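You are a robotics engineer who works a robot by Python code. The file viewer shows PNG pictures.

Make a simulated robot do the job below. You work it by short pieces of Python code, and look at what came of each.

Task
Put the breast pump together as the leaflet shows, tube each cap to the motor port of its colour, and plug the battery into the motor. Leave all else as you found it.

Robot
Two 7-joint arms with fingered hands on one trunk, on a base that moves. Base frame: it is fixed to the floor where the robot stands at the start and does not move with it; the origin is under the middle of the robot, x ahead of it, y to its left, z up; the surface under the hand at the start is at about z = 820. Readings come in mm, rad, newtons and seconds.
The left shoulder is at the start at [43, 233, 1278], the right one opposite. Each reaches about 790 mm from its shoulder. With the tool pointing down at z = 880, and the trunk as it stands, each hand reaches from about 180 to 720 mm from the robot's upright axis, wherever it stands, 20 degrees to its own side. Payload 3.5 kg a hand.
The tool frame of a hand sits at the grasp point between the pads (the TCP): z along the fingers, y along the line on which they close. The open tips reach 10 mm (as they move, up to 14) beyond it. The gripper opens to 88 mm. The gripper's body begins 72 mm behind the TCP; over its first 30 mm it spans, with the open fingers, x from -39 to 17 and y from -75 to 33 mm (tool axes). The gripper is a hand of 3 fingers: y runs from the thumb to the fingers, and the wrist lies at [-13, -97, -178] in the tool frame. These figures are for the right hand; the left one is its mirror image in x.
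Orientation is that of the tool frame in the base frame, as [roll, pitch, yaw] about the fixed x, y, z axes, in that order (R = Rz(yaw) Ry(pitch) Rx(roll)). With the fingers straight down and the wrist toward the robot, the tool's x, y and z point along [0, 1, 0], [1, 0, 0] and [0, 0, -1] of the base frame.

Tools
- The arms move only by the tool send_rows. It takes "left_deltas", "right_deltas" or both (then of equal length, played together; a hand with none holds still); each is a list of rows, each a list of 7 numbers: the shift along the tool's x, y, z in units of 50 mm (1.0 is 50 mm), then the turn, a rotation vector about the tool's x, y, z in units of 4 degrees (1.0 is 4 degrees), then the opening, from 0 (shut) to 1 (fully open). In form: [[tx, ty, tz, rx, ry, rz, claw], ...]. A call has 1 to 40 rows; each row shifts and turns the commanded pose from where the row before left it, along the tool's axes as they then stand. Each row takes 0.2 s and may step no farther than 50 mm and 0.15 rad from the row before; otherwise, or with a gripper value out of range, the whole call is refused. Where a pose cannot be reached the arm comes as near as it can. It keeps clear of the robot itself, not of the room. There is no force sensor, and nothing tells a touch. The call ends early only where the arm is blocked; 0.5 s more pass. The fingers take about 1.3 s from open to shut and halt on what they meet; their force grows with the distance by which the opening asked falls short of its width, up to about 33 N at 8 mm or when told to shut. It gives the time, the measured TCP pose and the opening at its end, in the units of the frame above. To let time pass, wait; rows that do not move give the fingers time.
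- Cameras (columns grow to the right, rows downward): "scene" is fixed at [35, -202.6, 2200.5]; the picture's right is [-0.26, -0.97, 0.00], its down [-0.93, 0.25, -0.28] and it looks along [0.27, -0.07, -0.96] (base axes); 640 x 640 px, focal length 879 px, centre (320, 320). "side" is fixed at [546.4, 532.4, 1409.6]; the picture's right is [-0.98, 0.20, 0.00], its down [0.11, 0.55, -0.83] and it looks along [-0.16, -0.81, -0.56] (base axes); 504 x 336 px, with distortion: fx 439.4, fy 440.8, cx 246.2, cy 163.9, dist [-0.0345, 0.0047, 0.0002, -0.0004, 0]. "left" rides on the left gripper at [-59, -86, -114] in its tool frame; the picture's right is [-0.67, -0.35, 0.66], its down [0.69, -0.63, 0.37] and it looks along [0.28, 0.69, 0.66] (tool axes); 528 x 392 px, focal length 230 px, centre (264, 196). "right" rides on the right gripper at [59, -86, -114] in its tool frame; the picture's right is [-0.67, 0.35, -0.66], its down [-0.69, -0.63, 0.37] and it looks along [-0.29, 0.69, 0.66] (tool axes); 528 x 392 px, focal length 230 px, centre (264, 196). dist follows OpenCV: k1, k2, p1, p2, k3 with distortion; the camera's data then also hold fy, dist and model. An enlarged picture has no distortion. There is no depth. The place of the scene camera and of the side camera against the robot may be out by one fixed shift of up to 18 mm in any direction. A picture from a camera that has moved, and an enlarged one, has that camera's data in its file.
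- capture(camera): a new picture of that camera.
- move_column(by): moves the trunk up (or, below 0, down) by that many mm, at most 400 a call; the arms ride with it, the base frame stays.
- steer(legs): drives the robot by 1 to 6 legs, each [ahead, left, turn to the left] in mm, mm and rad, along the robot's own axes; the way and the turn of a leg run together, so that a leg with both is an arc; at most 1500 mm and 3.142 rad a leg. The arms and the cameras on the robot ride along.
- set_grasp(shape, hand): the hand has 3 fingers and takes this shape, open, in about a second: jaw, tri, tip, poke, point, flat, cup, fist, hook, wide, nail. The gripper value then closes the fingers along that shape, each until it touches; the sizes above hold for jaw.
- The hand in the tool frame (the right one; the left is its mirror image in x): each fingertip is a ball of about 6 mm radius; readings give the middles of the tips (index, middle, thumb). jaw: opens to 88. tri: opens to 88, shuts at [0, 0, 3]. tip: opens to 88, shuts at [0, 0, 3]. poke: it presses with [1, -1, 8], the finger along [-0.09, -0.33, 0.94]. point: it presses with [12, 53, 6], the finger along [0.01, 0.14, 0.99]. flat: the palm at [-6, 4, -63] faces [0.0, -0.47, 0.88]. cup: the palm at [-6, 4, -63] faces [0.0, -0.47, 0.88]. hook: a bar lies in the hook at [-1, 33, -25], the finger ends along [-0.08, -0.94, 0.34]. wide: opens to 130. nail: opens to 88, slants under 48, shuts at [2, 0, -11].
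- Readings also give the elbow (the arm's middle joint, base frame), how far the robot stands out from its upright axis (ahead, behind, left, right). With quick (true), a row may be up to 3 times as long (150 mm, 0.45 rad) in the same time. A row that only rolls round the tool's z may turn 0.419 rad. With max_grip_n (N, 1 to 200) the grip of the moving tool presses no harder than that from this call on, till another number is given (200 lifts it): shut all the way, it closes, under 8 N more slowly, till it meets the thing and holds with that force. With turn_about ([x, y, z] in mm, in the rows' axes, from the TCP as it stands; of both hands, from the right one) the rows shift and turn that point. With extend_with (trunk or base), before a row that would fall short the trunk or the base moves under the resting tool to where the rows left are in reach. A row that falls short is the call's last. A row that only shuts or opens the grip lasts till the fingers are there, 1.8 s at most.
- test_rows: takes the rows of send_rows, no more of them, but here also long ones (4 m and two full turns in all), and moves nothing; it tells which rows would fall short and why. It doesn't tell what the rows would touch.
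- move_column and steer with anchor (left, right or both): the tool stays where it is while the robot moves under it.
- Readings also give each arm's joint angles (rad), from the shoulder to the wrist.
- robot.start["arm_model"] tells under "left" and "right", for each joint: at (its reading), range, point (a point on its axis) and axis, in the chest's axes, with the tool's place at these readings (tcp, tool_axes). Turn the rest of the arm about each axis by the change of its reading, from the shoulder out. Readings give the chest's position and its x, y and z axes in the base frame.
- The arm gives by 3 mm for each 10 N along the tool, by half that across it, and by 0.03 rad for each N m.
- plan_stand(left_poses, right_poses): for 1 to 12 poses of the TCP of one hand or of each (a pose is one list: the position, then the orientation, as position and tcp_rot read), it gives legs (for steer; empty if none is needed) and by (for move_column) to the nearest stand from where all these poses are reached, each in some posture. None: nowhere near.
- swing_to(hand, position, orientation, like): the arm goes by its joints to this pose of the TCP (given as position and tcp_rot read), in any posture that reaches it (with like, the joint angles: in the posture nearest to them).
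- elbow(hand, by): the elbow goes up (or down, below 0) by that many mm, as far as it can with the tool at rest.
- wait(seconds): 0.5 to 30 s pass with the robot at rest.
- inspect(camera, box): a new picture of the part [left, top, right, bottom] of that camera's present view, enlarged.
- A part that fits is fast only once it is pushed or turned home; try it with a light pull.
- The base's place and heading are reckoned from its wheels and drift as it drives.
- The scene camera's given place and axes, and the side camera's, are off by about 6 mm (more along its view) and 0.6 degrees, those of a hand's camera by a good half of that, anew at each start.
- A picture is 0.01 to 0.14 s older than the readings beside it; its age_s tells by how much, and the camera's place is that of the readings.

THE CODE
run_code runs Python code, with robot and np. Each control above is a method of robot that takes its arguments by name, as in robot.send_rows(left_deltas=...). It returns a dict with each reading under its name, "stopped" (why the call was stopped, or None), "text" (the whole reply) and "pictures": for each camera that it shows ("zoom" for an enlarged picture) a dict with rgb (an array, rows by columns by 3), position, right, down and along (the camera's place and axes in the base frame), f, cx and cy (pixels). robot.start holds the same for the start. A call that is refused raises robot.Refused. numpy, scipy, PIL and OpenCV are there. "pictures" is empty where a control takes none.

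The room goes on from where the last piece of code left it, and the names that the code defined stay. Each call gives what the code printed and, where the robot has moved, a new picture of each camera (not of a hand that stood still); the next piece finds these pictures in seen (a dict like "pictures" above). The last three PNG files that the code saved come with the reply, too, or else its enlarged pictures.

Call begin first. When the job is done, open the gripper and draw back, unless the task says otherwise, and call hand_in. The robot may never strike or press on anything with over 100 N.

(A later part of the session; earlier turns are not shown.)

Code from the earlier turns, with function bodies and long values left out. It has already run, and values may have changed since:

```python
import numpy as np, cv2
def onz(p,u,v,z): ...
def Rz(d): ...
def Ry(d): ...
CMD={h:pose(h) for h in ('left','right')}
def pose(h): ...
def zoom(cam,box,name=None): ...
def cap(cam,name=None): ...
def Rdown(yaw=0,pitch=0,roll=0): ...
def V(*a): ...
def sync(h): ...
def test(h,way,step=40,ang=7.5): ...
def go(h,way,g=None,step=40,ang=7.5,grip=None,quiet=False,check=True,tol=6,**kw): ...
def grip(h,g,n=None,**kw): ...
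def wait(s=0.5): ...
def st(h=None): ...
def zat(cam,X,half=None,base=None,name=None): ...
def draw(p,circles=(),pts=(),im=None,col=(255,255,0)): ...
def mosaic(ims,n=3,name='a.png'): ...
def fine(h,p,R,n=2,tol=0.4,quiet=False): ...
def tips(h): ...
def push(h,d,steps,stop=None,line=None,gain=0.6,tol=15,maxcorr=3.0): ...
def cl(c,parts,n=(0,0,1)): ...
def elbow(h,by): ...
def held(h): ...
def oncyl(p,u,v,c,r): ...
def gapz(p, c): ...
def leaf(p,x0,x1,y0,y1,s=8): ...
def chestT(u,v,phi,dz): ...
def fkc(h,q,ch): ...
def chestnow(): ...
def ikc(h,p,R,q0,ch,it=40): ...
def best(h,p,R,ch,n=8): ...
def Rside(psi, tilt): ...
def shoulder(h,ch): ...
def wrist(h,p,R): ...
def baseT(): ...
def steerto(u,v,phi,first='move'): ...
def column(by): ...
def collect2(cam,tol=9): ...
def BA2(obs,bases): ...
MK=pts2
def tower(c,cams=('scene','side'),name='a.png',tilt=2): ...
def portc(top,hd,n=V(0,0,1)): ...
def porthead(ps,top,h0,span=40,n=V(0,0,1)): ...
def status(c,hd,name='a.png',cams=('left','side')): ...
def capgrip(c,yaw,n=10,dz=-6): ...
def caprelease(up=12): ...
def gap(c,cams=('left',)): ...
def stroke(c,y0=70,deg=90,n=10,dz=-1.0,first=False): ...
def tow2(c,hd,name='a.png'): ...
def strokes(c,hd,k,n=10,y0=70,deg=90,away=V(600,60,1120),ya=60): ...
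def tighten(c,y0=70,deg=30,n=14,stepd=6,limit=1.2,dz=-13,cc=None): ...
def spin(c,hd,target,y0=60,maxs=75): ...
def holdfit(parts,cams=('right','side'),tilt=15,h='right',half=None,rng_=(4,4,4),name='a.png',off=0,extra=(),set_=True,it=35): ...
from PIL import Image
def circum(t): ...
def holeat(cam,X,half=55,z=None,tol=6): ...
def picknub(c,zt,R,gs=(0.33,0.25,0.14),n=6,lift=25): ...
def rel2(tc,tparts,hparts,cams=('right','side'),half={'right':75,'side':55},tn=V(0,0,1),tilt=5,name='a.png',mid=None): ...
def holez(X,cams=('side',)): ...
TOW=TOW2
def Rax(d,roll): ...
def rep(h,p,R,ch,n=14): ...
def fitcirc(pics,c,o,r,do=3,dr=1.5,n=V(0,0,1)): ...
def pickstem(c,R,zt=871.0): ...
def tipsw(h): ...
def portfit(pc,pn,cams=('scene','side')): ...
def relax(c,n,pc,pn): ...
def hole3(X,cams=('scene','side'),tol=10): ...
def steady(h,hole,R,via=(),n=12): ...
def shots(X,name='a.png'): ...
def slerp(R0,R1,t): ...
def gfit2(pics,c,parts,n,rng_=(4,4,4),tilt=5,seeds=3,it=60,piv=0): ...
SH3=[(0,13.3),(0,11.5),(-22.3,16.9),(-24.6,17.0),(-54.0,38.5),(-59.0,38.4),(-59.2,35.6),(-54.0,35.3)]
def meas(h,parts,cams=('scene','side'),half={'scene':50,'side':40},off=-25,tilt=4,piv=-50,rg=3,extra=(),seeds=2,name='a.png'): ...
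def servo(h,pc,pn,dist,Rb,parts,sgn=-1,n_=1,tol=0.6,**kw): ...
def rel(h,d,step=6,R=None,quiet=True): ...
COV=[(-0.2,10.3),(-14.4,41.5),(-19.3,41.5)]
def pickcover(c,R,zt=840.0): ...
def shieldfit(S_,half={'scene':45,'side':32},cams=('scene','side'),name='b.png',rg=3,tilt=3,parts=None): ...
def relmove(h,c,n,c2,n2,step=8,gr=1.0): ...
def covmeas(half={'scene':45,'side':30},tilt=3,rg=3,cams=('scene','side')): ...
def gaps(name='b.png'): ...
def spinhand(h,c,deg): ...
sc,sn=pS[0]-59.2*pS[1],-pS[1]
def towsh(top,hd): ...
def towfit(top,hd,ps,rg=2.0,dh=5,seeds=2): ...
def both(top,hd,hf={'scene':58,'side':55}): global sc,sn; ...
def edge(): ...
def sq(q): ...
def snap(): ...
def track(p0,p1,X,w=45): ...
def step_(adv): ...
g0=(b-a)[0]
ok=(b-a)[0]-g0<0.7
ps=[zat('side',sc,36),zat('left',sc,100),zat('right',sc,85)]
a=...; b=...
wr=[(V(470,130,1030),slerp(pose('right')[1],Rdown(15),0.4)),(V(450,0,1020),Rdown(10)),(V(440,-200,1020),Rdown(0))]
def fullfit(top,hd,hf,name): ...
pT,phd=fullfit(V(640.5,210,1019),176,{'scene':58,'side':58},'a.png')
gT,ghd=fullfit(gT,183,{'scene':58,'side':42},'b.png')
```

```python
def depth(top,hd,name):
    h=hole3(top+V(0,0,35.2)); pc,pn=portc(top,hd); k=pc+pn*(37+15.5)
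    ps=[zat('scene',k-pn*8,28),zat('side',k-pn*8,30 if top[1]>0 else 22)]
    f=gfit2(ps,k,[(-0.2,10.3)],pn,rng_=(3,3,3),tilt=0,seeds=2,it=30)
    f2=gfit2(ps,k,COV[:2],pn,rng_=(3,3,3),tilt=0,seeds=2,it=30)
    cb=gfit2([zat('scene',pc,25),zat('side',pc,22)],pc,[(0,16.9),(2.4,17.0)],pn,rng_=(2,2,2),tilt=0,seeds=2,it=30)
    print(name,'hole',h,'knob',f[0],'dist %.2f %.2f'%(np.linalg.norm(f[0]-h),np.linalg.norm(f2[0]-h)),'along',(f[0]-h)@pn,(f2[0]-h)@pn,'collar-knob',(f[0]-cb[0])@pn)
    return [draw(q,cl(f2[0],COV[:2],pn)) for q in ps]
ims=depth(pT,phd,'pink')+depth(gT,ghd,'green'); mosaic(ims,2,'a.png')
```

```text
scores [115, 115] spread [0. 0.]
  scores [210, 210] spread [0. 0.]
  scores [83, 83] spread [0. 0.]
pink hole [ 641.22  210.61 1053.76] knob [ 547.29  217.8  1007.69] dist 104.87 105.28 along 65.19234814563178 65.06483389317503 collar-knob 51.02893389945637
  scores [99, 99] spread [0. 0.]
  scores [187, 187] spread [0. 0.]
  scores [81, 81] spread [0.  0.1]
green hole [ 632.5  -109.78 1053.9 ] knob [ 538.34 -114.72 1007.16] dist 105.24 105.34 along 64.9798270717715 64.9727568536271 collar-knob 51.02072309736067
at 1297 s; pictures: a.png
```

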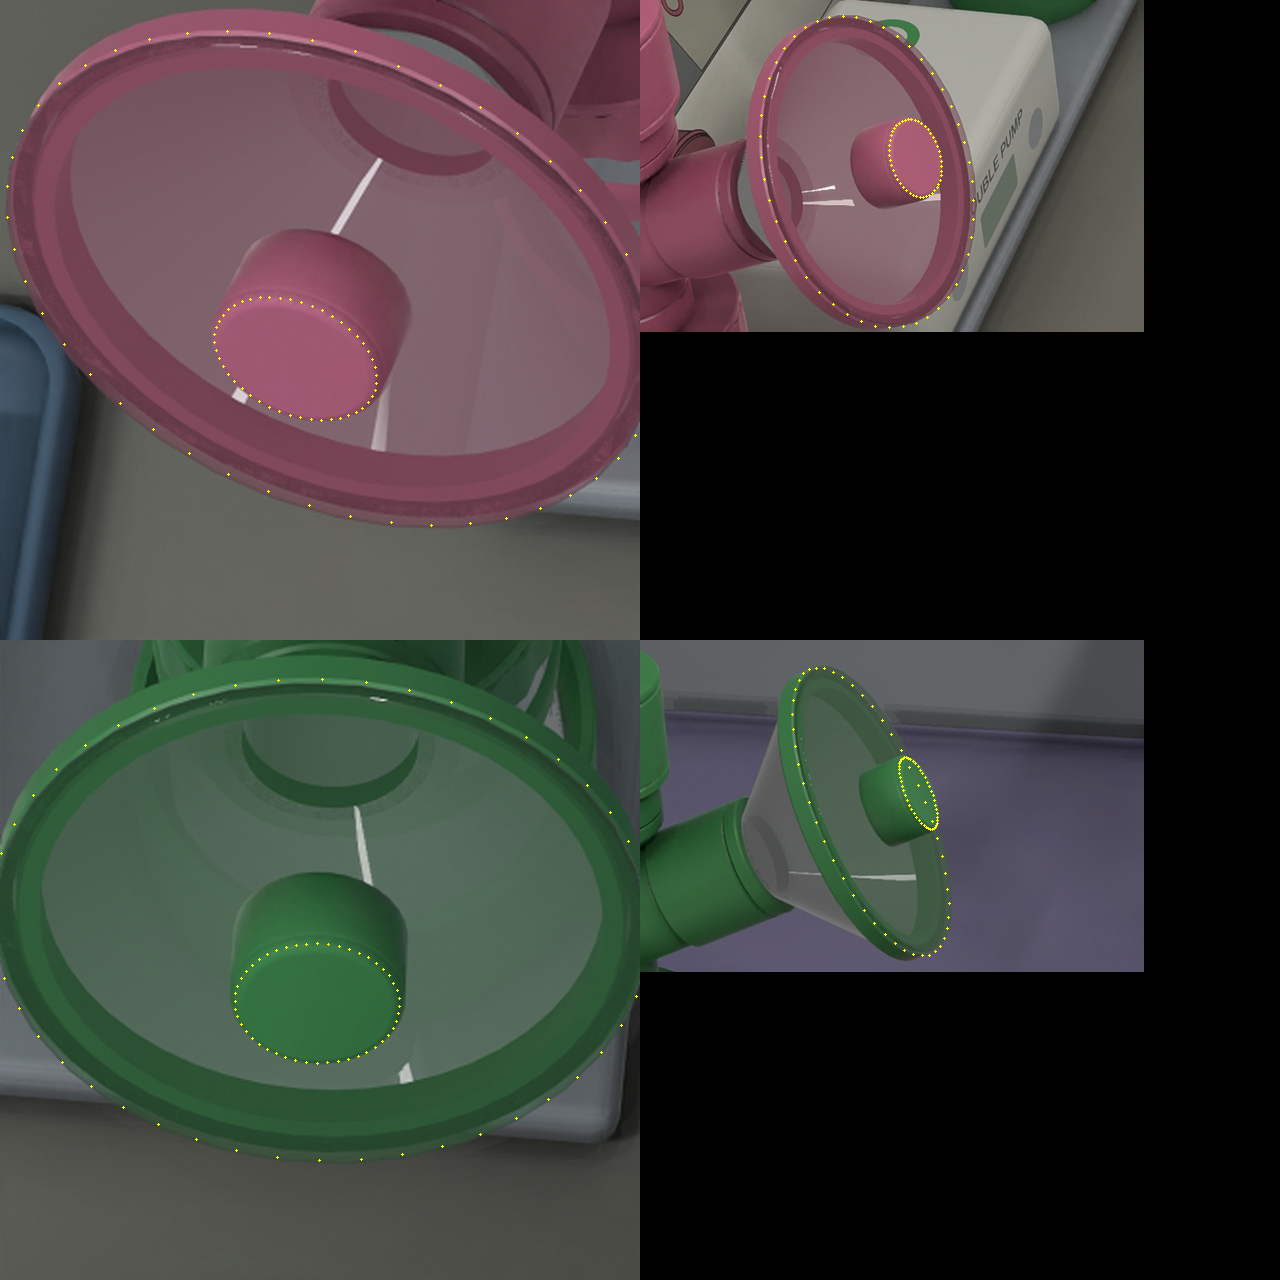

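```python
b=cap('scene'); bs=cap('side')
ims=[zoom('scene',[10,290,250,420]),zoom('scene',[195,295,245,345]),zoom('scene',[275,340,325,420])]
Image.fromarray(ims[0]['rgb']).resize((1280,int(1280*ims[0]['rgb'].shape[0]/ims[0]['rgb'].shape[1])),Image.BICUBIC).save('a.png')
i2=[zoom('side',[205,190,265,230]),zoom('side',[245,205,305,245]),zoom('side',[243,155,303,195])]
mosaic([draw(q,[]) for q in ims[1:]+i2],3,'b.png')
for q in ims: print(q['rgb'].shape)
```

```text
(640, 640, 3)
(640, 640, 3)
(640, 640, 3)
at 1297 s; pictures: a.png, b.png
```

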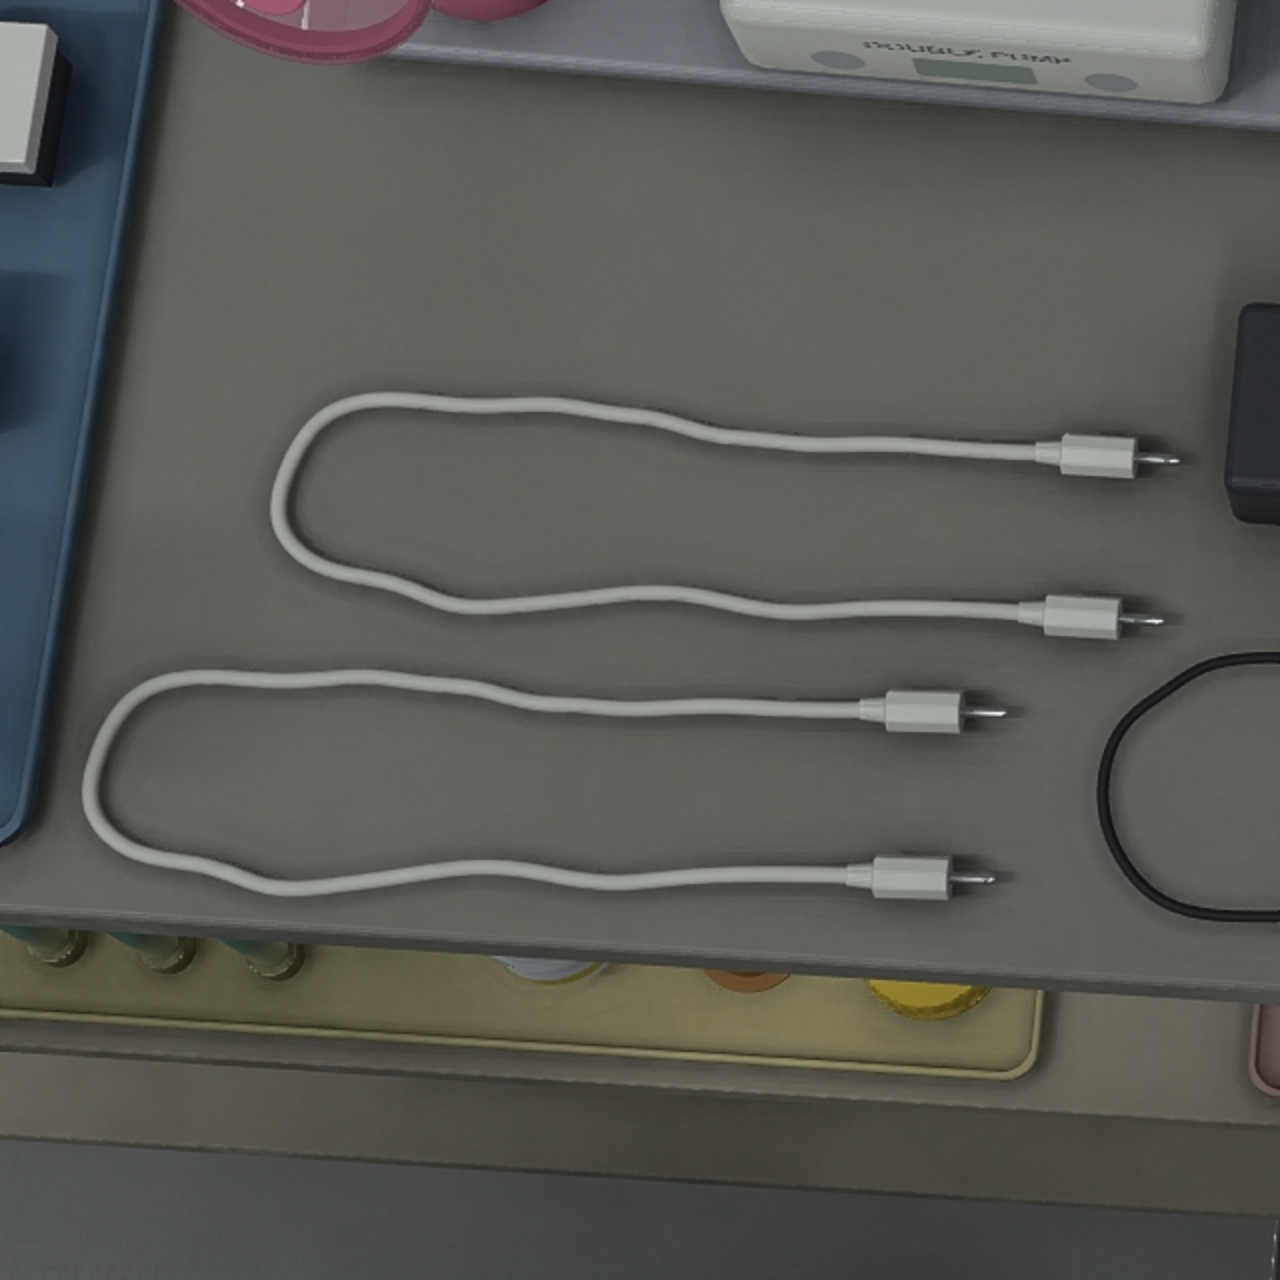

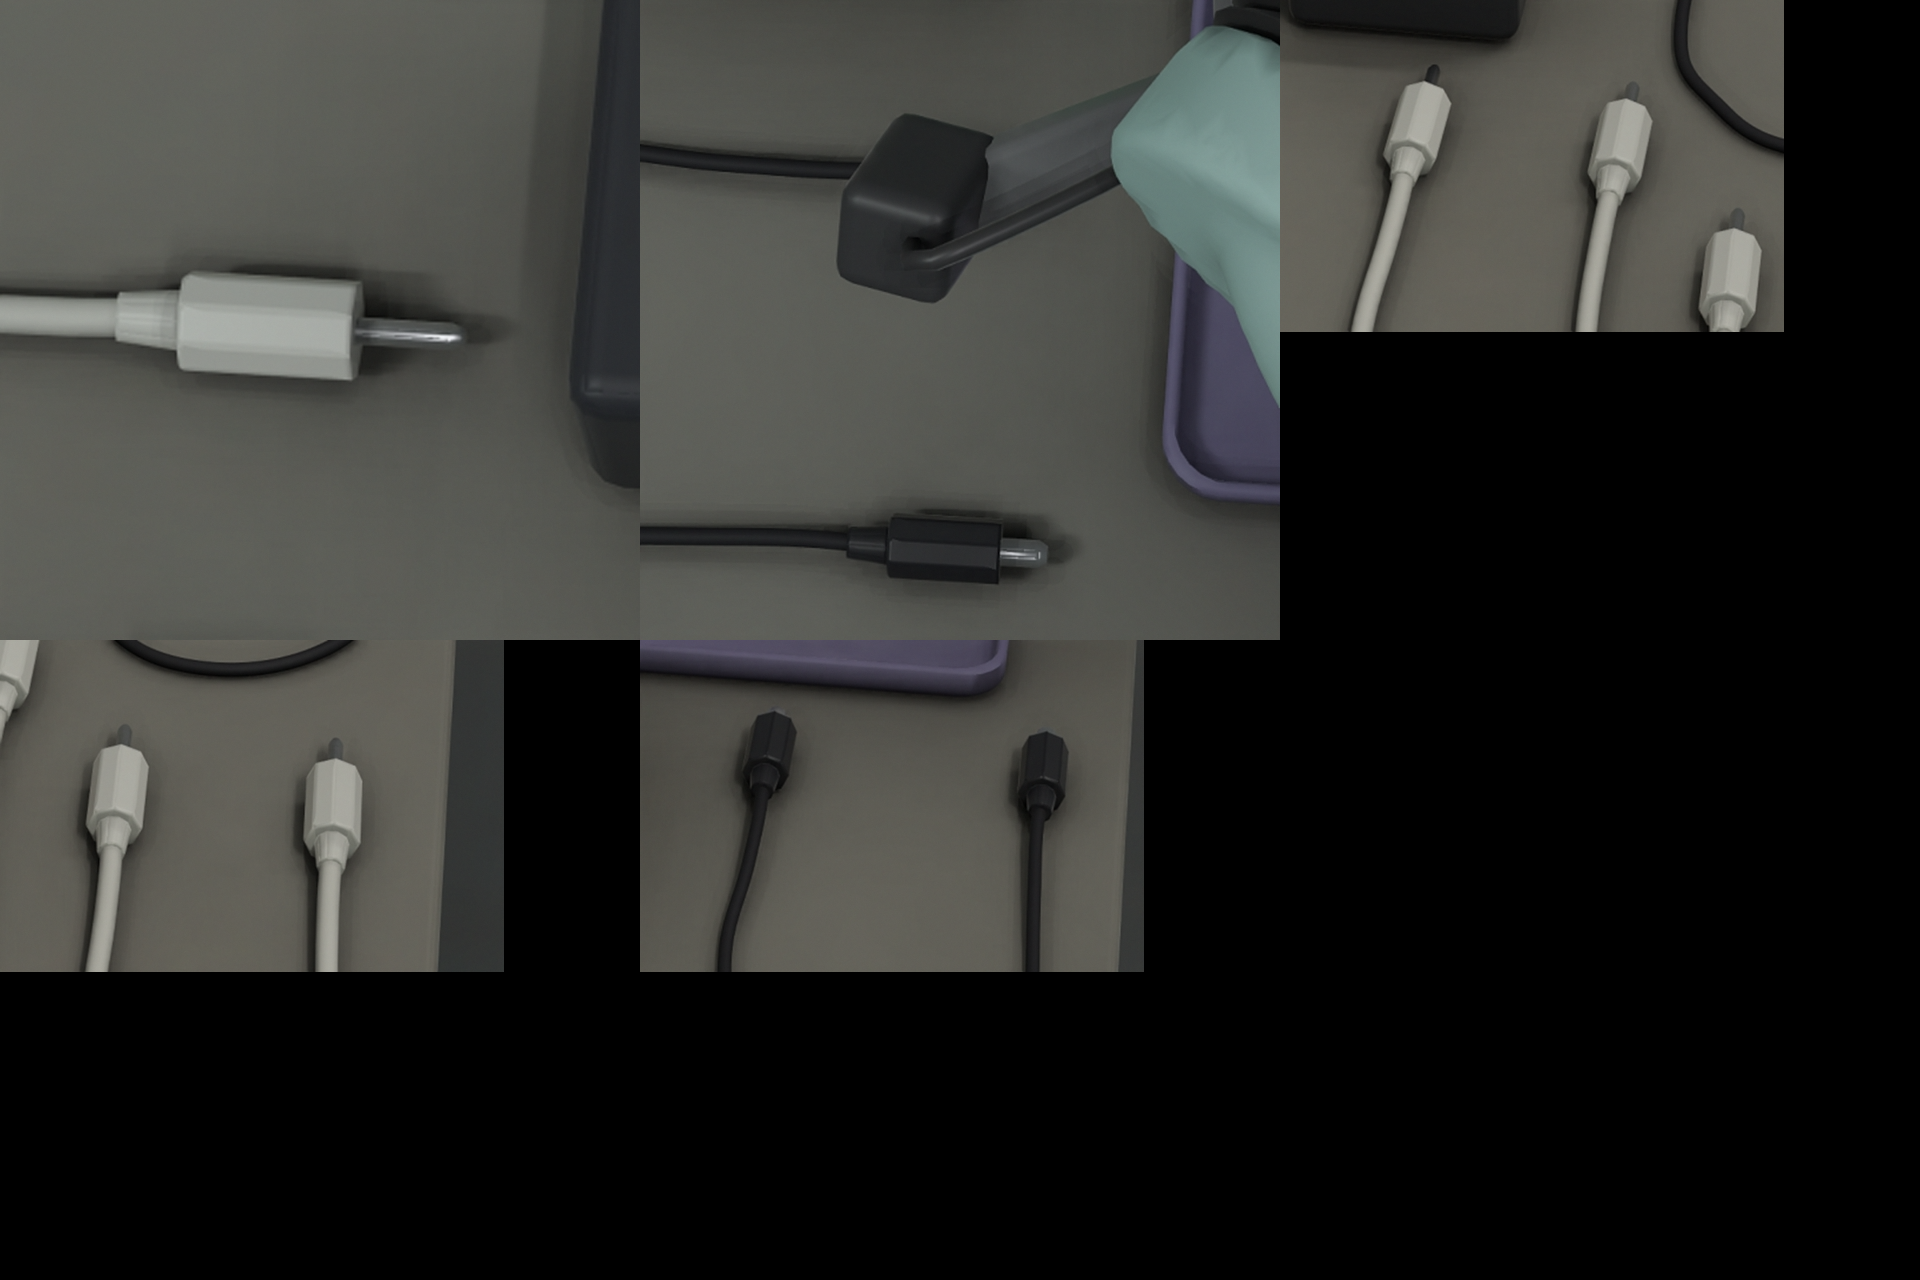

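```python
q=ims[0]; s=0.5
def W(x,y,z=827.3): return onz(q,x*s,y*s,z)
PL={}
for nm,(bx,by),(fx,fy),(tx,ty) in (('A1',(1061,455),(1137,458),(1180,460)),('A2',(1044,616),(1120,620),(1163,622)),('B1',(885,711),(962,713),(1006,714)),('B2',(873,877),(951,878),(996,879))):
    B_,F_,T_=W(bx,by),W(fx,fy),W(tx,ty); d=(T_-B_); d/=np.linalg.norm(d); PL[nm]=(F_,d); print(nm,'back',B_,'front',F_,'tip',T_,'dir %.1f'%np.degrees(np.arctan2(d[1],d[0])),np.linalg.norm(F_-B_),np.linalg.norm(T_-F_))
A=[(1035,452),(900,445),(720,435),(640,415),(540,404),(400,399),(330,412),(290,460),(277,520),(310,562),(390,582),(460,606),(560,602),(660,593),(790,612),(900,608),(1018,613)]
B=[(860,710),(720,706),(640,709),(530,702),(460,686),(360,677),(210,677),(140,692),(100,745),(90,800),(120,848),(200,865),(280,888),(380,879),(490,867),(610,883),(720,875),(846,875)]
for L in (A,B):
    P=np.array([W(x,y,823.3) for x,y in L]); print('len',np.linalg.norm(np.diff(P,axis=0),axis=1).sum(),P[:,:2].round(0).tolist())
q=ims[1]; s=1
print('body len',np.linalg.norm(W(179,320)-W(360,331)),'width',np.linalg.norm(W(270,273)-W(265,376)),'pin',np.linalg.norm(W(360,331)-W(467,336)),'pin dia',np.linalg.norm(W(410,320)-W(409,347)),'boot',np.linalg.norm(W(117,316)-W(179,320)),'tube',np.linalg.norm(W(60,296)-W(60,334)))
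q=ims[2]
print('black back',W(249,547),'front',W(361,552),'tip',W(409,554),'width',np.linalg.norm(W(305,516)-W(303,581)),'pin dia',np.linalg.norm(W(385,539)-W(384,567)))
q=b
print([W(x,y,823).round(0).tolist() for x,y in [(292,361),(260,358),(235,360),(218,380),(220,398),(235,406),(288,408)]])
print('edge',W(100,413,821),W(300,424,821), 'battery',[W(x,y,861).round(0).tolist() for x,y in ((242,293),(310,295),(309,328),(241,326))])
print('motor',[W(x,y,882).round(0).tolist() for x,y in ((151,192),(244,197),(240,233),(146,228))])
```

```text
A1 back [481.69  17.02 827.3 ] front [482.3   -5.97 827.3 ] tip [482.55 -18.99 827.3 ] dir -88.6 22.998489975556726 13.01575597553628
A2 back [431.41  16.92 827.3 ] front [431.71  -5.87 827.3 ] tip [431.97 -18.75 827.3 ] dir -89.1 22.792919256788256 12.884806844471077
B1 back [399.21  61.04 827.3 ] front [400.15  38.14 827.3 ] tip [400.73  25.06 827.3 ] dir -87.6 22.91575856674288 13.089754248531417
B2 back [349.14  58.87 827.3 ] front [350.4   35.95 827.3 ] tip [350.99  22.71 827.3 ] dir -87.1 22.958654010917794 13.251681739018826
len 487.1678572976339 [[483.0, 26.0], [483.0, 67.0], [482.0, 121.0], [487.0, 146.0], [488.0, 177.0], [487.0, 220.0], [481.0, 240.0], [465.0, 250.0], [446.0, 251.0], [434.0, 240.0], [430.0, 215.0], [424.0, 193.0], [427.0, 163.0], [432.0, 133.0], [428.0, 94.0], [432.0, 61.0], [433.0, 25.0]]
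len 487.24137968521165 [[400.0, 69.0], [398.0, 111.0], [396.0, 135.0], [396.0, 168.0], [399.0, 189.0], [400.0, 219.0], [397.0, 264.0], [391.0, 284.0], [374.0, 293.0], [357.0, 294.0], [344.0, 283.0], [340.0, 258.0], [335.0, 234.0], [339.0, 205.0], [345.0, 173.0], [343.0, 137.0], [347.0, 105.0], [350.0, 68.0]]
body len 22.865972438652744 width 13.510964995913975 pin 13.495097158190108 pin dia 3.539827116168645 boot 7.838492927440688 tube 4.990218968201869
black back [ 347.41 -126.08  827.3 ] front [ 347.91 -148.01  827.3 ] tip [ 348.14 -157.4   827.3 ] width 12.874221619179792 pin dia 5.545087734233592
[[425.0, -121.0, 823.0], [426.0, -70.0, 823.0], [420.0, -31.0, 823.0], [386.0, -7.0, 823.0], [357.0, -13.0, 823.0], [346.0, -38.0, 823.0], [348.0, -121.0, 823.0]]
edge [321.   172.87 821.  ] [ 324.85 -141.54  821.  ] battery [[521.0, -36.0, 861.0], [525.0, -143.0, 861.0], [470.0, -146.0, 861.0], [466.0, -39.0, 861.0]]
motor [[675.0, 124.0, 882.0], [676.0, -26.0, 882.0], [614.0, -26.0, 882.0], [612.0, 125.0, 882.0]]
at 1297 s; pictures: none, as the robot has not moved
```

```python
def Rpick(d,th):
    d=V(d[0],d[1],0); d/=np.linalg.norm(d); y=np.cross(V(0,0,1),d); z=-V(0,0,1)*np.cos(np.radians(th))+d*np.sin(np.radians(th)); return np.array([np.cross(y,z),y,z]).T
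def Rins(psi,th):
    z=Rz(psi)@Ry(th)@V(1,0,0); y=Rz(psi)@V(0,-1,0); return np.array([np.cross(y,z),y,z]).T
print(Rpick(PL['A1'][1],18).round(2),Rins(30,18).round(2))
pH=hole3(pT+V(0,0,35.2)); gH=hole3(gT+V(0,0,35.2))
for stand in ((16,216,4.6,0),(16,216,4.6,-80),(16,300,0,-80),(0,140,12,-80)):
    ch=chestT(*stand); print(stand)
    print('  pick',' | '.join('%s:%s'%(k,rep('right',PL[k][0]-PL[k][1]*15+V(0,0,5),Rpick(PL[k][1],18),ch,8)) for k in PL))
    for nm,X in (('pp',MK['pp']),('gp',MK['gp']),('pH',pH),('gH',gH),('bj',MK['bj'])):
        print('  ',nm,' | '.join('%d:%s'%(ps_,rep('right',X+V(0,0,15),Rins(ps_,18),ch,8)) for ps_ in (15,30,45,65)))
```

```text
[[-0.02  1.    0.01]
 [ 0.95  0.02 -0.31]
 [-0.31 -0.   -0.95]] [[ 0.27  0.5   0.82]
 [ 0.15 -0.87  0.48]
 [ 0.95  0.   -0.31]]
(16, 216, 4.6, 0)
  pick A1:m0.71 el[ 260 -190 1110] | A2:m0.57 el[  90 -100  960] | B1:m0.52 el[ 60 -50 950] | B2:m0.38 el[  50 -110  970]
   pp 15:m0.73 el[ 280  -50 1040] | 30:m0.72 el[ 250  -90 1030] | 45:m0.63 el[ 270 -130 1060] | 65:m0.91 el[ 240 -120 1030]
   gp 15:m0.19 el[ 240 -120 1030] | 30:m0.64 el[ 240 -160 1050] | 45:m0.70 el[ 270 -190 1100] | 65:m0.75 el[ 230 -170 1050]
   pH 15:m0.60 el[ 320   10 1080] | 30:m0.64 el[ 290  -20 1050] | 45:m0.34 el[ 300  -90 1080] | 65:m0.55 el[ 290 -120 1080]
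   gH 15:m0.32 el[190  10 980] | 30:m0.71 el[ 170 -110  990] | 45:m0.81 el[ 170 -170 1020] | 65:m0.90 el[ 220 -280 1250]
   bj 15:   --    | 30:m0.62 el[ 10 -90 960] | 45:m0.80 el[ 100 -260 1070] | 65:m0.97 el[ 200 -270 1160]
(16, 216, 4.6, -80)
  pick A1:m0.46 el[140 -30 880] | A2:m0.29 el[ 130 -120  890] | B1:m0.24 el[100 -70 870] | B2:m0.11 el[ 10   0 880]
   pp 15:m0.82 el[290 -80 950] | 30:m0.66 el[220 -70 910] | 45:m0.67 el[200 -70 900] | 65:m0.98 el[ 230 -150  940]
   gp 15:m0.75 el[ 360 -150 1120] | 30:m0.61 el[180 -90 890] | 45:m0.85 el[ 180 -130  910] | 65:m0.79 el[ 270 -240 1090]
   pH 15:m0.68 el[ 400    0 1220] | 30:m0.56 el[ 390  -20 1280] | 45:m0.53 el[ 380  -60 1290] | 65:m0.71 el[300 -80 970]
   gH 15:m0.50 el[ 230 -100  920] | 30:m0.52 el[ 210 -190  950] | 45:m0.63 el[ 190 -260 1020] | 65:m0.88 el[ 190 -290 1110]
   bj 15:m0.41 el[ 20 -40 880] | 30:m0.41 el[ 10 -90 880] | 45:m0.45 el[ 170 -300 1100] | 65:m0.65 el[ 120 -300 1080]
(16, 300, 0, -80)
  pick A1:m0.49 el[ 160 -120  950] | A2:m0.33 el[ 80   0 870] | B1:m0.22 el[ 70 -20 880] | B2:m0.08 el[  0  40 880]
   pp 15:m0.50 el[190  50 900] | 30:m0.52 el[190 -10 900] | 45:m0.51 el[180  40 890] | 65:m1.12 el[ 220 -120  990]
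   gp 15:m0.50 el[ 240 -120 1000] | 30:m0.65 el[170   0 890] | 45:m0.60 el[180   0 900] | 65:m1.20 el[ 250 -170 1100]
   pH 15:m0.73 el[ 340   10 1040] | 30:m0.56 el[280  20 960] | 45:m0.07 el[220 170 940] | 65:m0.02 el[250 190 970]
   gH 15:m0.65 el[230 -10 930] | 30:m0.72 el[ 170 -180 1020] | 45:m0.84 el[ 160 -220 1120] | 65:m0.86 el[ 200 -180 1050]
   bj 15:m0.50 el[  50 -150  950] | 30:m0.55 el[  10 -100  920] | 45:m0.63 el[ 160 -230 1150] | 65:m0.90 el[  60 -110  920]
(0, 140, 12, -80)
  pick A1:m0.48 el[ 180 -100  880] | A2:m0.33 el[ 130 -100  870] | B1:m0.29 el[ 310 -190  990] | B2:m0.19 el[ 130 -130  870]
   pp 15:m0.22 el[210  10 910] | 30:m0.47 el[ 360 -160 1040] | 45:m0.47 el[ 310 -200  990] | 65:m0.72 el[ 380 -200 1130]
   gp 15:m0.64 el[ 220 -110  900] | 30:m0.61 el[ 230 -180  920] | 45:m0.57 el[ 370 -220 1160] | 65:m0.75 el[ 210 -160  900]
   pH 15:m0.22 el[290  60 980] | 30:m0.37 el[ 400  -80 1110] | 45:m0.47 el[340 -80 980] | 65:m0.65 el[310 -80 950]
   gH 15:m0.43 el[ 250 -160  920] | 30:m0.41 el[ 230 -130  910] | 45:m0.49 el[ 220 -310 1020] | 65:m0.63 el[ 240 -350 1220]
   bj 15:m0.37 el[ 210 -290  980] | 30:m0.36 el[  30 -160  890] | 45:m0.39 el[  30 -220  910] | 65:m0.53 el[  60 -280  940]
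at 1297 s; pictures: 3259_zoom.png, 3261_zoom.png, 3263_zoom.png
```

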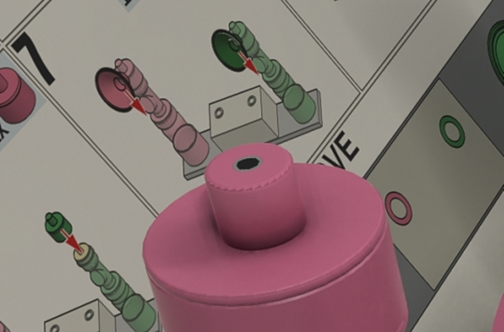

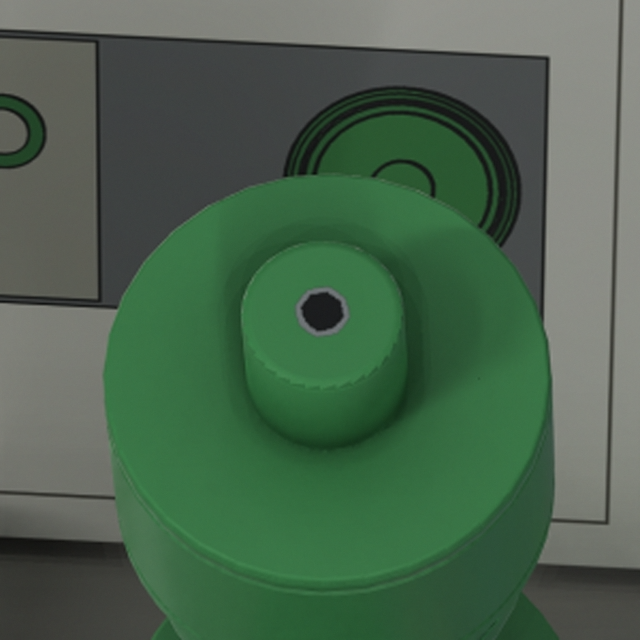

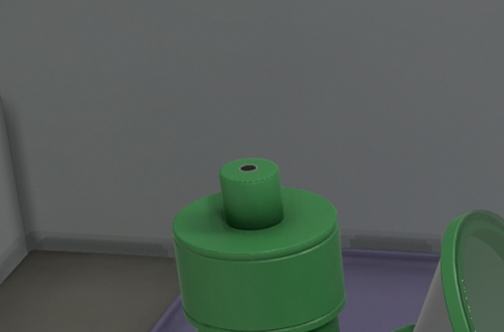

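```python
import inspect as _i
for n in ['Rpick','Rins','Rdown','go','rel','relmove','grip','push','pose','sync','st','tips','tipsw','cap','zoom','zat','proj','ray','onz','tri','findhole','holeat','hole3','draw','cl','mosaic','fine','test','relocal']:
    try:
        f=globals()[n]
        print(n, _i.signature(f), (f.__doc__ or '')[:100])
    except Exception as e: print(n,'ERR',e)
print(PL, MK)
st()
```

```text
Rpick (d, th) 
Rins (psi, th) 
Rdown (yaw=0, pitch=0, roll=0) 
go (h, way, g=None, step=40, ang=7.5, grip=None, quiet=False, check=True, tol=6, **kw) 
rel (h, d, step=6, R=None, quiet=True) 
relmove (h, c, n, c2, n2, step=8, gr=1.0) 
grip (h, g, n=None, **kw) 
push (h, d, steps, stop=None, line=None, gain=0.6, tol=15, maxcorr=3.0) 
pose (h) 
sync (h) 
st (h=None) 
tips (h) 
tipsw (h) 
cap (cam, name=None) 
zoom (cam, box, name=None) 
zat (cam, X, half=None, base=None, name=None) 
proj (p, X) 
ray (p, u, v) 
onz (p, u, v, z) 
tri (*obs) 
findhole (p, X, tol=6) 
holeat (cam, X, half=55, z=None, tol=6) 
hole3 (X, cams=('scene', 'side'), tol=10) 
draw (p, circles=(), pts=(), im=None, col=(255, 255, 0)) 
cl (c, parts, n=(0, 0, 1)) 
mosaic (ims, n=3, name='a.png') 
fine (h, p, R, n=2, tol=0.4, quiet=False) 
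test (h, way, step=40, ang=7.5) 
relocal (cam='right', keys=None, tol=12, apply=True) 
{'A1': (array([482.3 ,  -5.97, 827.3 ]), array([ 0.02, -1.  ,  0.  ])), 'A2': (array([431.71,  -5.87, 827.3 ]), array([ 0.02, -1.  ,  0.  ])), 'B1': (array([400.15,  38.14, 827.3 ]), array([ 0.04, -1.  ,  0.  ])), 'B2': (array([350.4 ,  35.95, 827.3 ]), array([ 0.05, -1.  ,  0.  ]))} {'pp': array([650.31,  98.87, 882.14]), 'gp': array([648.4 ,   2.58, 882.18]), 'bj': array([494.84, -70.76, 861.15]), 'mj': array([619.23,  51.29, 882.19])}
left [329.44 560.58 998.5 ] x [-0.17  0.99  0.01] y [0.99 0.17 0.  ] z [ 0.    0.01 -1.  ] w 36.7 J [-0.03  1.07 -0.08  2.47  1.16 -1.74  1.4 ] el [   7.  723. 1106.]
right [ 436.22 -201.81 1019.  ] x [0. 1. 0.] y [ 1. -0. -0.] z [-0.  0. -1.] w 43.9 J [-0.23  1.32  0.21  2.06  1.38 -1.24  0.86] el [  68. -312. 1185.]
at 1297 s; pictures: none, as the robot has not moved
```

```python
ps=cap('scene','s.png'); pd=cap('side','d.png')
import dis
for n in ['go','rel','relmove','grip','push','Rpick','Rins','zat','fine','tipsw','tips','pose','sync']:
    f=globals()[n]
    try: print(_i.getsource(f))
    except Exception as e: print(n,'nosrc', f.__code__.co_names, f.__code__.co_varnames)
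```

```text
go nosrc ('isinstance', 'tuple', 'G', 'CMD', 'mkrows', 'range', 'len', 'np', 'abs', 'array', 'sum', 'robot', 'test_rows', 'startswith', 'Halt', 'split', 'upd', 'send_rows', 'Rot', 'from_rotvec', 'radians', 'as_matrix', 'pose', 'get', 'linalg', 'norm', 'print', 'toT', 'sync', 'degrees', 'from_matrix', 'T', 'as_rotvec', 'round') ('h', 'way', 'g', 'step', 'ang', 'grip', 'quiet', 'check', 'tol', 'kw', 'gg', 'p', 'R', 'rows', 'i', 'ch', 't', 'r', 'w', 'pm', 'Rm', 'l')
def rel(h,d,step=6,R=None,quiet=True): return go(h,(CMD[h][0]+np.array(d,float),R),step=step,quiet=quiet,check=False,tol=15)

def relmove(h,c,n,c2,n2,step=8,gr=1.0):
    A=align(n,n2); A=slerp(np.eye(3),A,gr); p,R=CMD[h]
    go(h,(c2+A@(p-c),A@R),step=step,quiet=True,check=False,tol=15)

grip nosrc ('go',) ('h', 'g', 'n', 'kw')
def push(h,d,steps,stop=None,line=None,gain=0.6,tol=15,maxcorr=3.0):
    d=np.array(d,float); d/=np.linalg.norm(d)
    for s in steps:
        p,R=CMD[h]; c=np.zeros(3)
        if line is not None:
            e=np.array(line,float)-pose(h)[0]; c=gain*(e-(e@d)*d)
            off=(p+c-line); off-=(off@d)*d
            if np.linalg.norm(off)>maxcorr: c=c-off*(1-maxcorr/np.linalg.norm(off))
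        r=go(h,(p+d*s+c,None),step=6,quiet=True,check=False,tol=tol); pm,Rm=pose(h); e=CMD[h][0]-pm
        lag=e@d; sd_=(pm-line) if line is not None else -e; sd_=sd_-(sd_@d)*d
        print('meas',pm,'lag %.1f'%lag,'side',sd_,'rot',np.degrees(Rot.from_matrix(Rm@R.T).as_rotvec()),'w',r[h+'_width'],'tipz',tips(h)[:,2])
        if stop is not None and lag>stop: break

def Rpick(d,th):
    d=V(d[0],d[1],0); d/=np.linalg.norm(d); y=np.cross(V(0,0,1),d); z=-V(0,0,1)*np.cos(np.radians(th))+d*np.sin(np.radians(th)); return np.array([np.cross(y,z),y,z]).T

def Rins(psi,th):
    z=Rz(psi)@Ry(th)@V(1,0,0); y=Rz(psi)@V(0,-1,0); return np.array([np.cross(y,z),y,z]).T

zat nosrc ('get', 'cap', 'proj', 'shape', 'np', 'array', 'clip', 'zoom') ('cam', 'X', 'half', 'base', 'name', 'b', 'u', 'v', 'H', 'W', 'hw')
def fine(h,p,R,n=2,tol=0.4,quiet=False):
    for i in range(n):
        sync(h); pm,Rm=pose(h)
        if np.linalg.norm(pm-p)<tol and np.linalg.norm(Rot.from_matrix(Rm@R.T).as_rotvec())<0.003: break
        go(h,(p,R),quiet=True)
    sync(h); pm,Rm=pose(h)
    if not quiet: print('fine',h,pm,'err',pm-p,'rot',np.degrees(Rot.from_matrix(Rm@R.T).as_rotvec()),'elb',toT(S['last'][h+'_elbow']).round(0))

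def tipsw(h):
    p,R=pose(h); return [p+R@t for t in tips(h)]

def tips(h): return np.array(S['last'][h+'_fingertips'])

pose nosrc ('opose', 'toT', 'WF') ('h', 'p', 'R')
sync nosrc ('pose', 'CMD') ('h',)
at 1297 s; pictures: s.png, d.png
```

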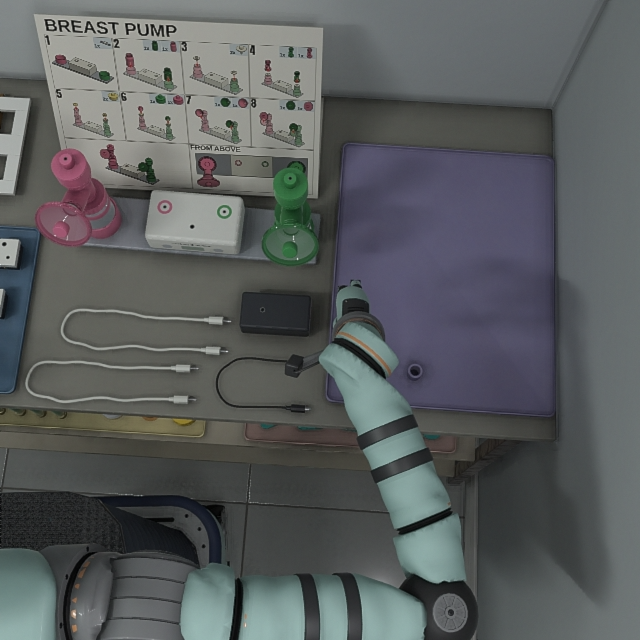

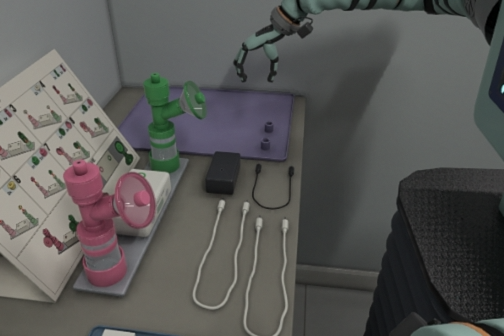

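```python
z=zoom('scene',[40,100,330,290],'a.png')
z=zoom('scene',[150,280,330,430],'b.png')
z=zoom('side',[190,140,320,250],'c.png')
```

```text
at 1297 s; pictures: a.png, b.png, c.png
```

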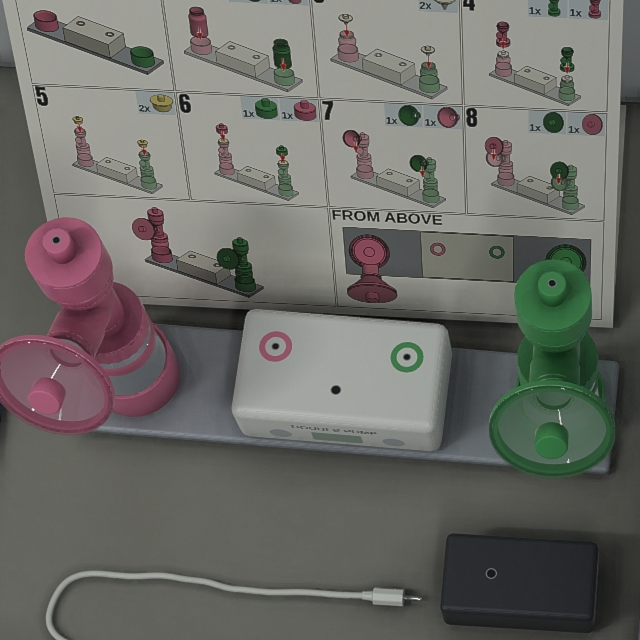

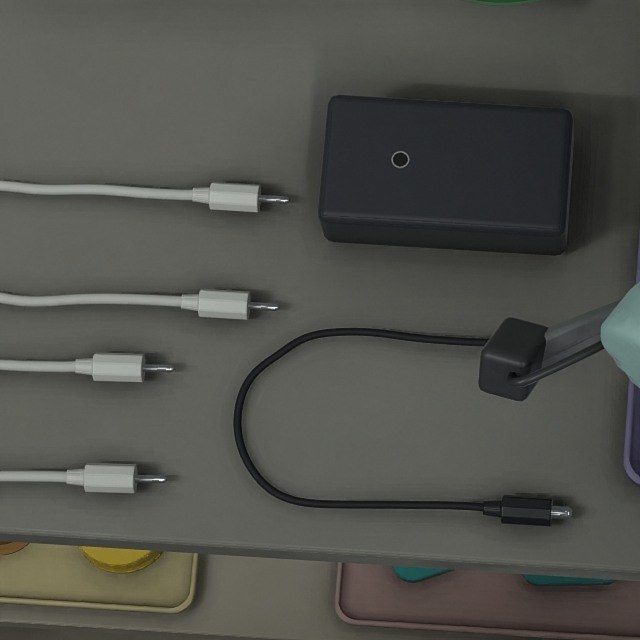

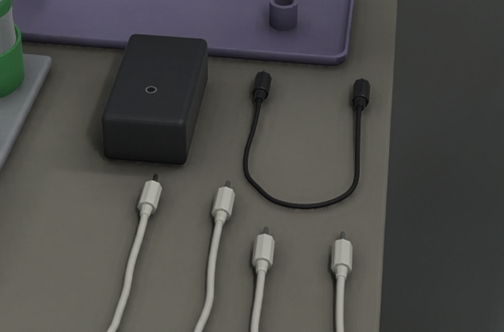

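```python
sync('right'); sync('left')
print(tips('right'))
f,d=PL['A1']; d=d/np.linalg.norm(d)
Rp=Rpick(d,18)
M=f-d*14.5; M[2]=829.6
pg=M-Rp[:,2]*3
print(pg, test('right',[(pg+V(0,0,120),Rp),(pg+V(0,0,40),Rp),(pg,Rp)]))
go('right',[(V(440,-120,1000),slerp(Rdown(0),Rp,0.5)),(pg+V(0,0,120),Rp),(pg+V(0,0,35),Rp)],g=0.32)
wait(0.5); st('right'); print(tips('right'), tipsw('right'))
```

```text
[[  7.7  27.5   4. ]
 [ -7.1  27.9   3. ]
 [  0.4 -27.7   1.7]]
[481.93   9.45 832.45] every row is in reach
right [484.4   12.17 868.6 ] err [2.46 2.72 1.15] rot [-0.21 -0.26  0.05] w 29.5 elb [ 215. -177. 1054.]
right [484.56  12.02 868.9 ] x [-0.02  0.95 -0.31] y [1.   0.02 0.01] z [ 0.01 -0.31 -0.95] w 29.5 J [ 0.46  0.74 -0.8   1.89  0.65 -1.77  1.46] el [ 215. -177. 1054.]
[[  8.1  20.1   3. ]
 [ -7.3  19.7   2.5]
 [  0.3 -20.9   2.8]] [array([504.52,  19.27, 863.64]), array([504.44,   4.79, 868.93]), array([463.7 ,  10.92, 866.02])]
at 1300 s; pictures: scene, right, side
```

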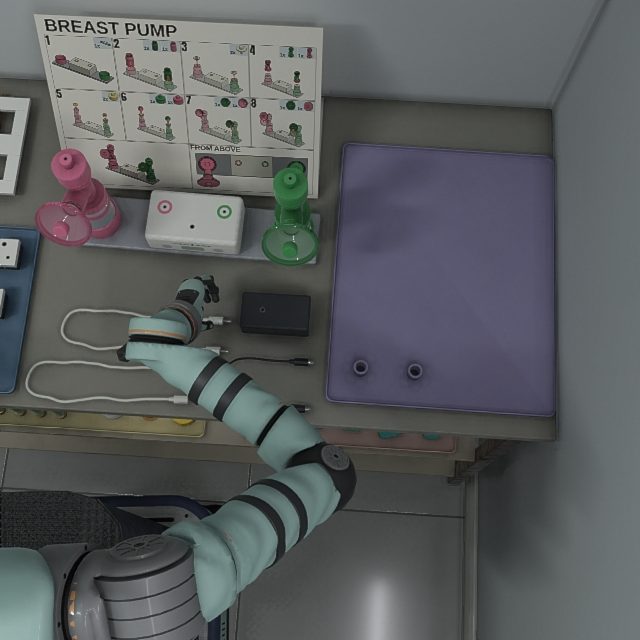

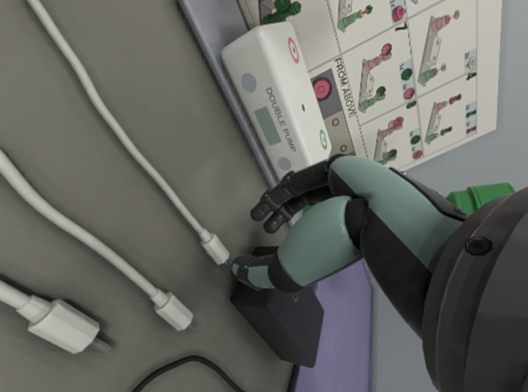

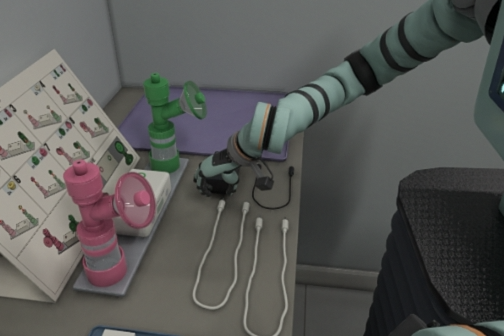

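```python
fine('right',pg+V(0,0,14),Rp); wait(0.5)
def plugcl(f,d,L=23,r=6.9,pin=13.3,rp=1.75):
    d=np.array(d,float)/np.linalg.norm(d)
    return [(f,r,d),(f-d*L,r,d),(f+d*pin,rp,d),(f-d*(L+8),3,d)]
print(cl(V(0,0,0),[(0,5)],(0,0,1)))
```

```text
fine right [482.46   9.57 846.2 ] err [ 0.52  0.12 -0.25] rot [ 0.06  0.2  -0.15] elb [ 217. -182. 1052.]
[(array([0., 0., 0.]), 5, (0, 0, 1))]
at 1302 s; pictures: scene, right, side
```

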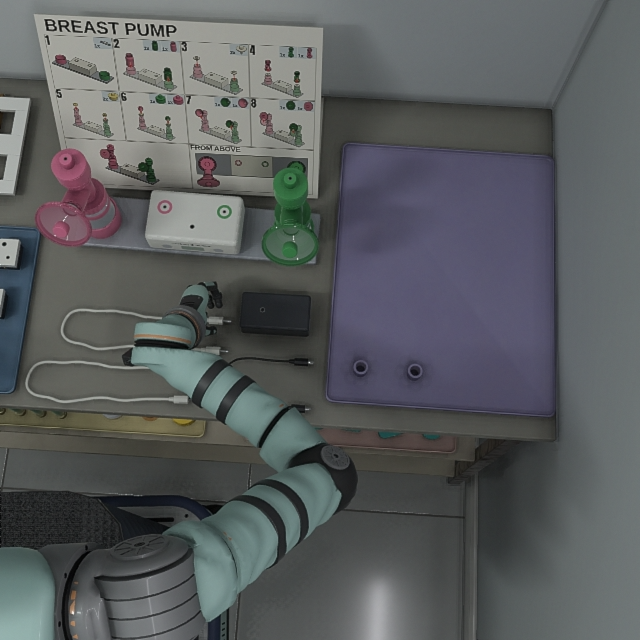

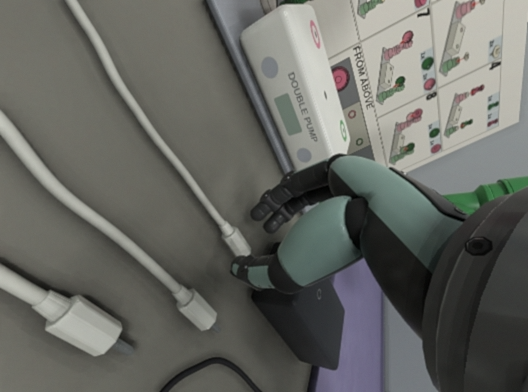

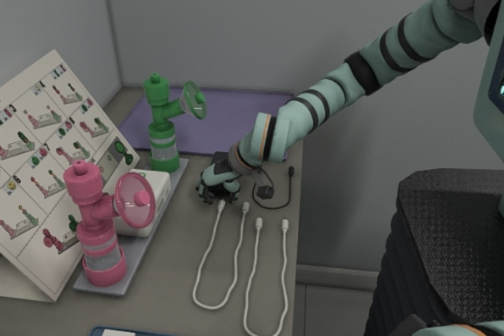

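```python
from PIL import Image
def showplug(cams,f,d,half=35,tipsh='right',L=23,pin=13.3,extra=(),name='a.png'):
    ims=[]
    for c in cams:
        z=zat(c,f,half if c in('left','right') else half*0.8)
        im=draw(z,plugcl(f,d,L=L,pin=pin),pts=list(extra)+(tipsw(tipsh) if tipsh else []))
        ims.append(im)
    mosaic(ims,len(ims),name)
showplug(['scene','side','right'],f,d,half=45)
```

```text
at 1302 s; pictures: a.png
```

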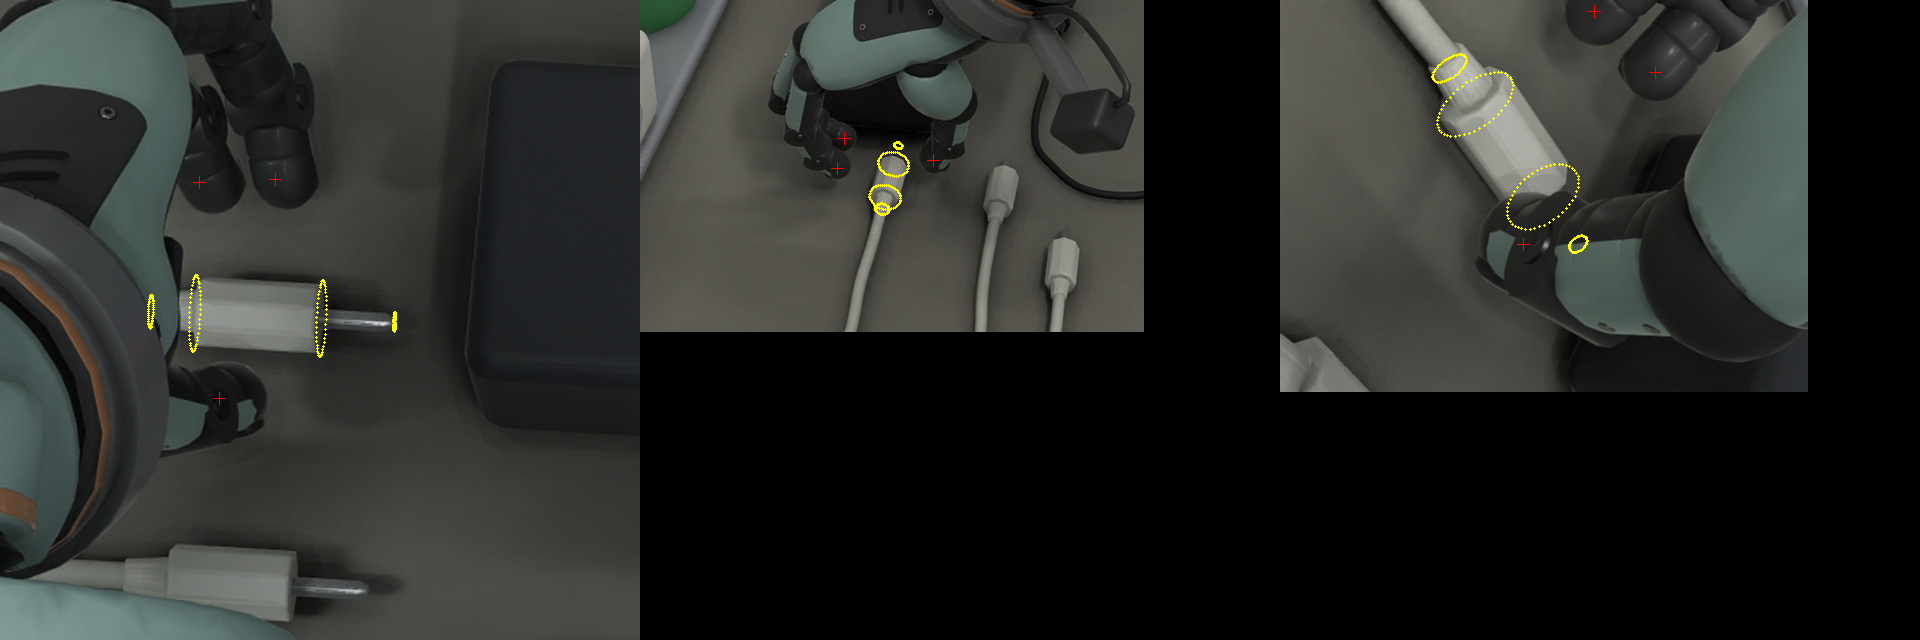

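```python
rel('right',V(-0.5,1.6,0))
push('right',V(0,0,-1),[8,4,2],stop=2)
print(tipsw('right'))
showplug(['scene','side','right'],f,d,half=45)
```

```text
meas [481.95   9.5  838.4 ] lag 0.2 side [-0.   -1.67  0.  ] rot [-0.06 -0.   -0.06] w 29.5 tipz [3.  2.5 2.8]
meas [482.25  10.45 834.6 ] lag 0.4 side [ 0.29 -0.72  0.  ] rot [-0.06 -0.   -0.06] w 29.5 tipz [3.  2.5 2.8]
meas [481.56  10.   833.7 ] lag 1.5 side [-0.39 -1.18  0.  ] rot [ 0.06  0.   -0.  ] w 29.5 tipz [3.  2.5 2.8]
[array([501.49,  17.21, 828.29]), array([501.42,   2.7 , 833.49]), array([460.67,   8.97, 831.01])]
at 1305 s; pictures: scene, right, side, a.png
```

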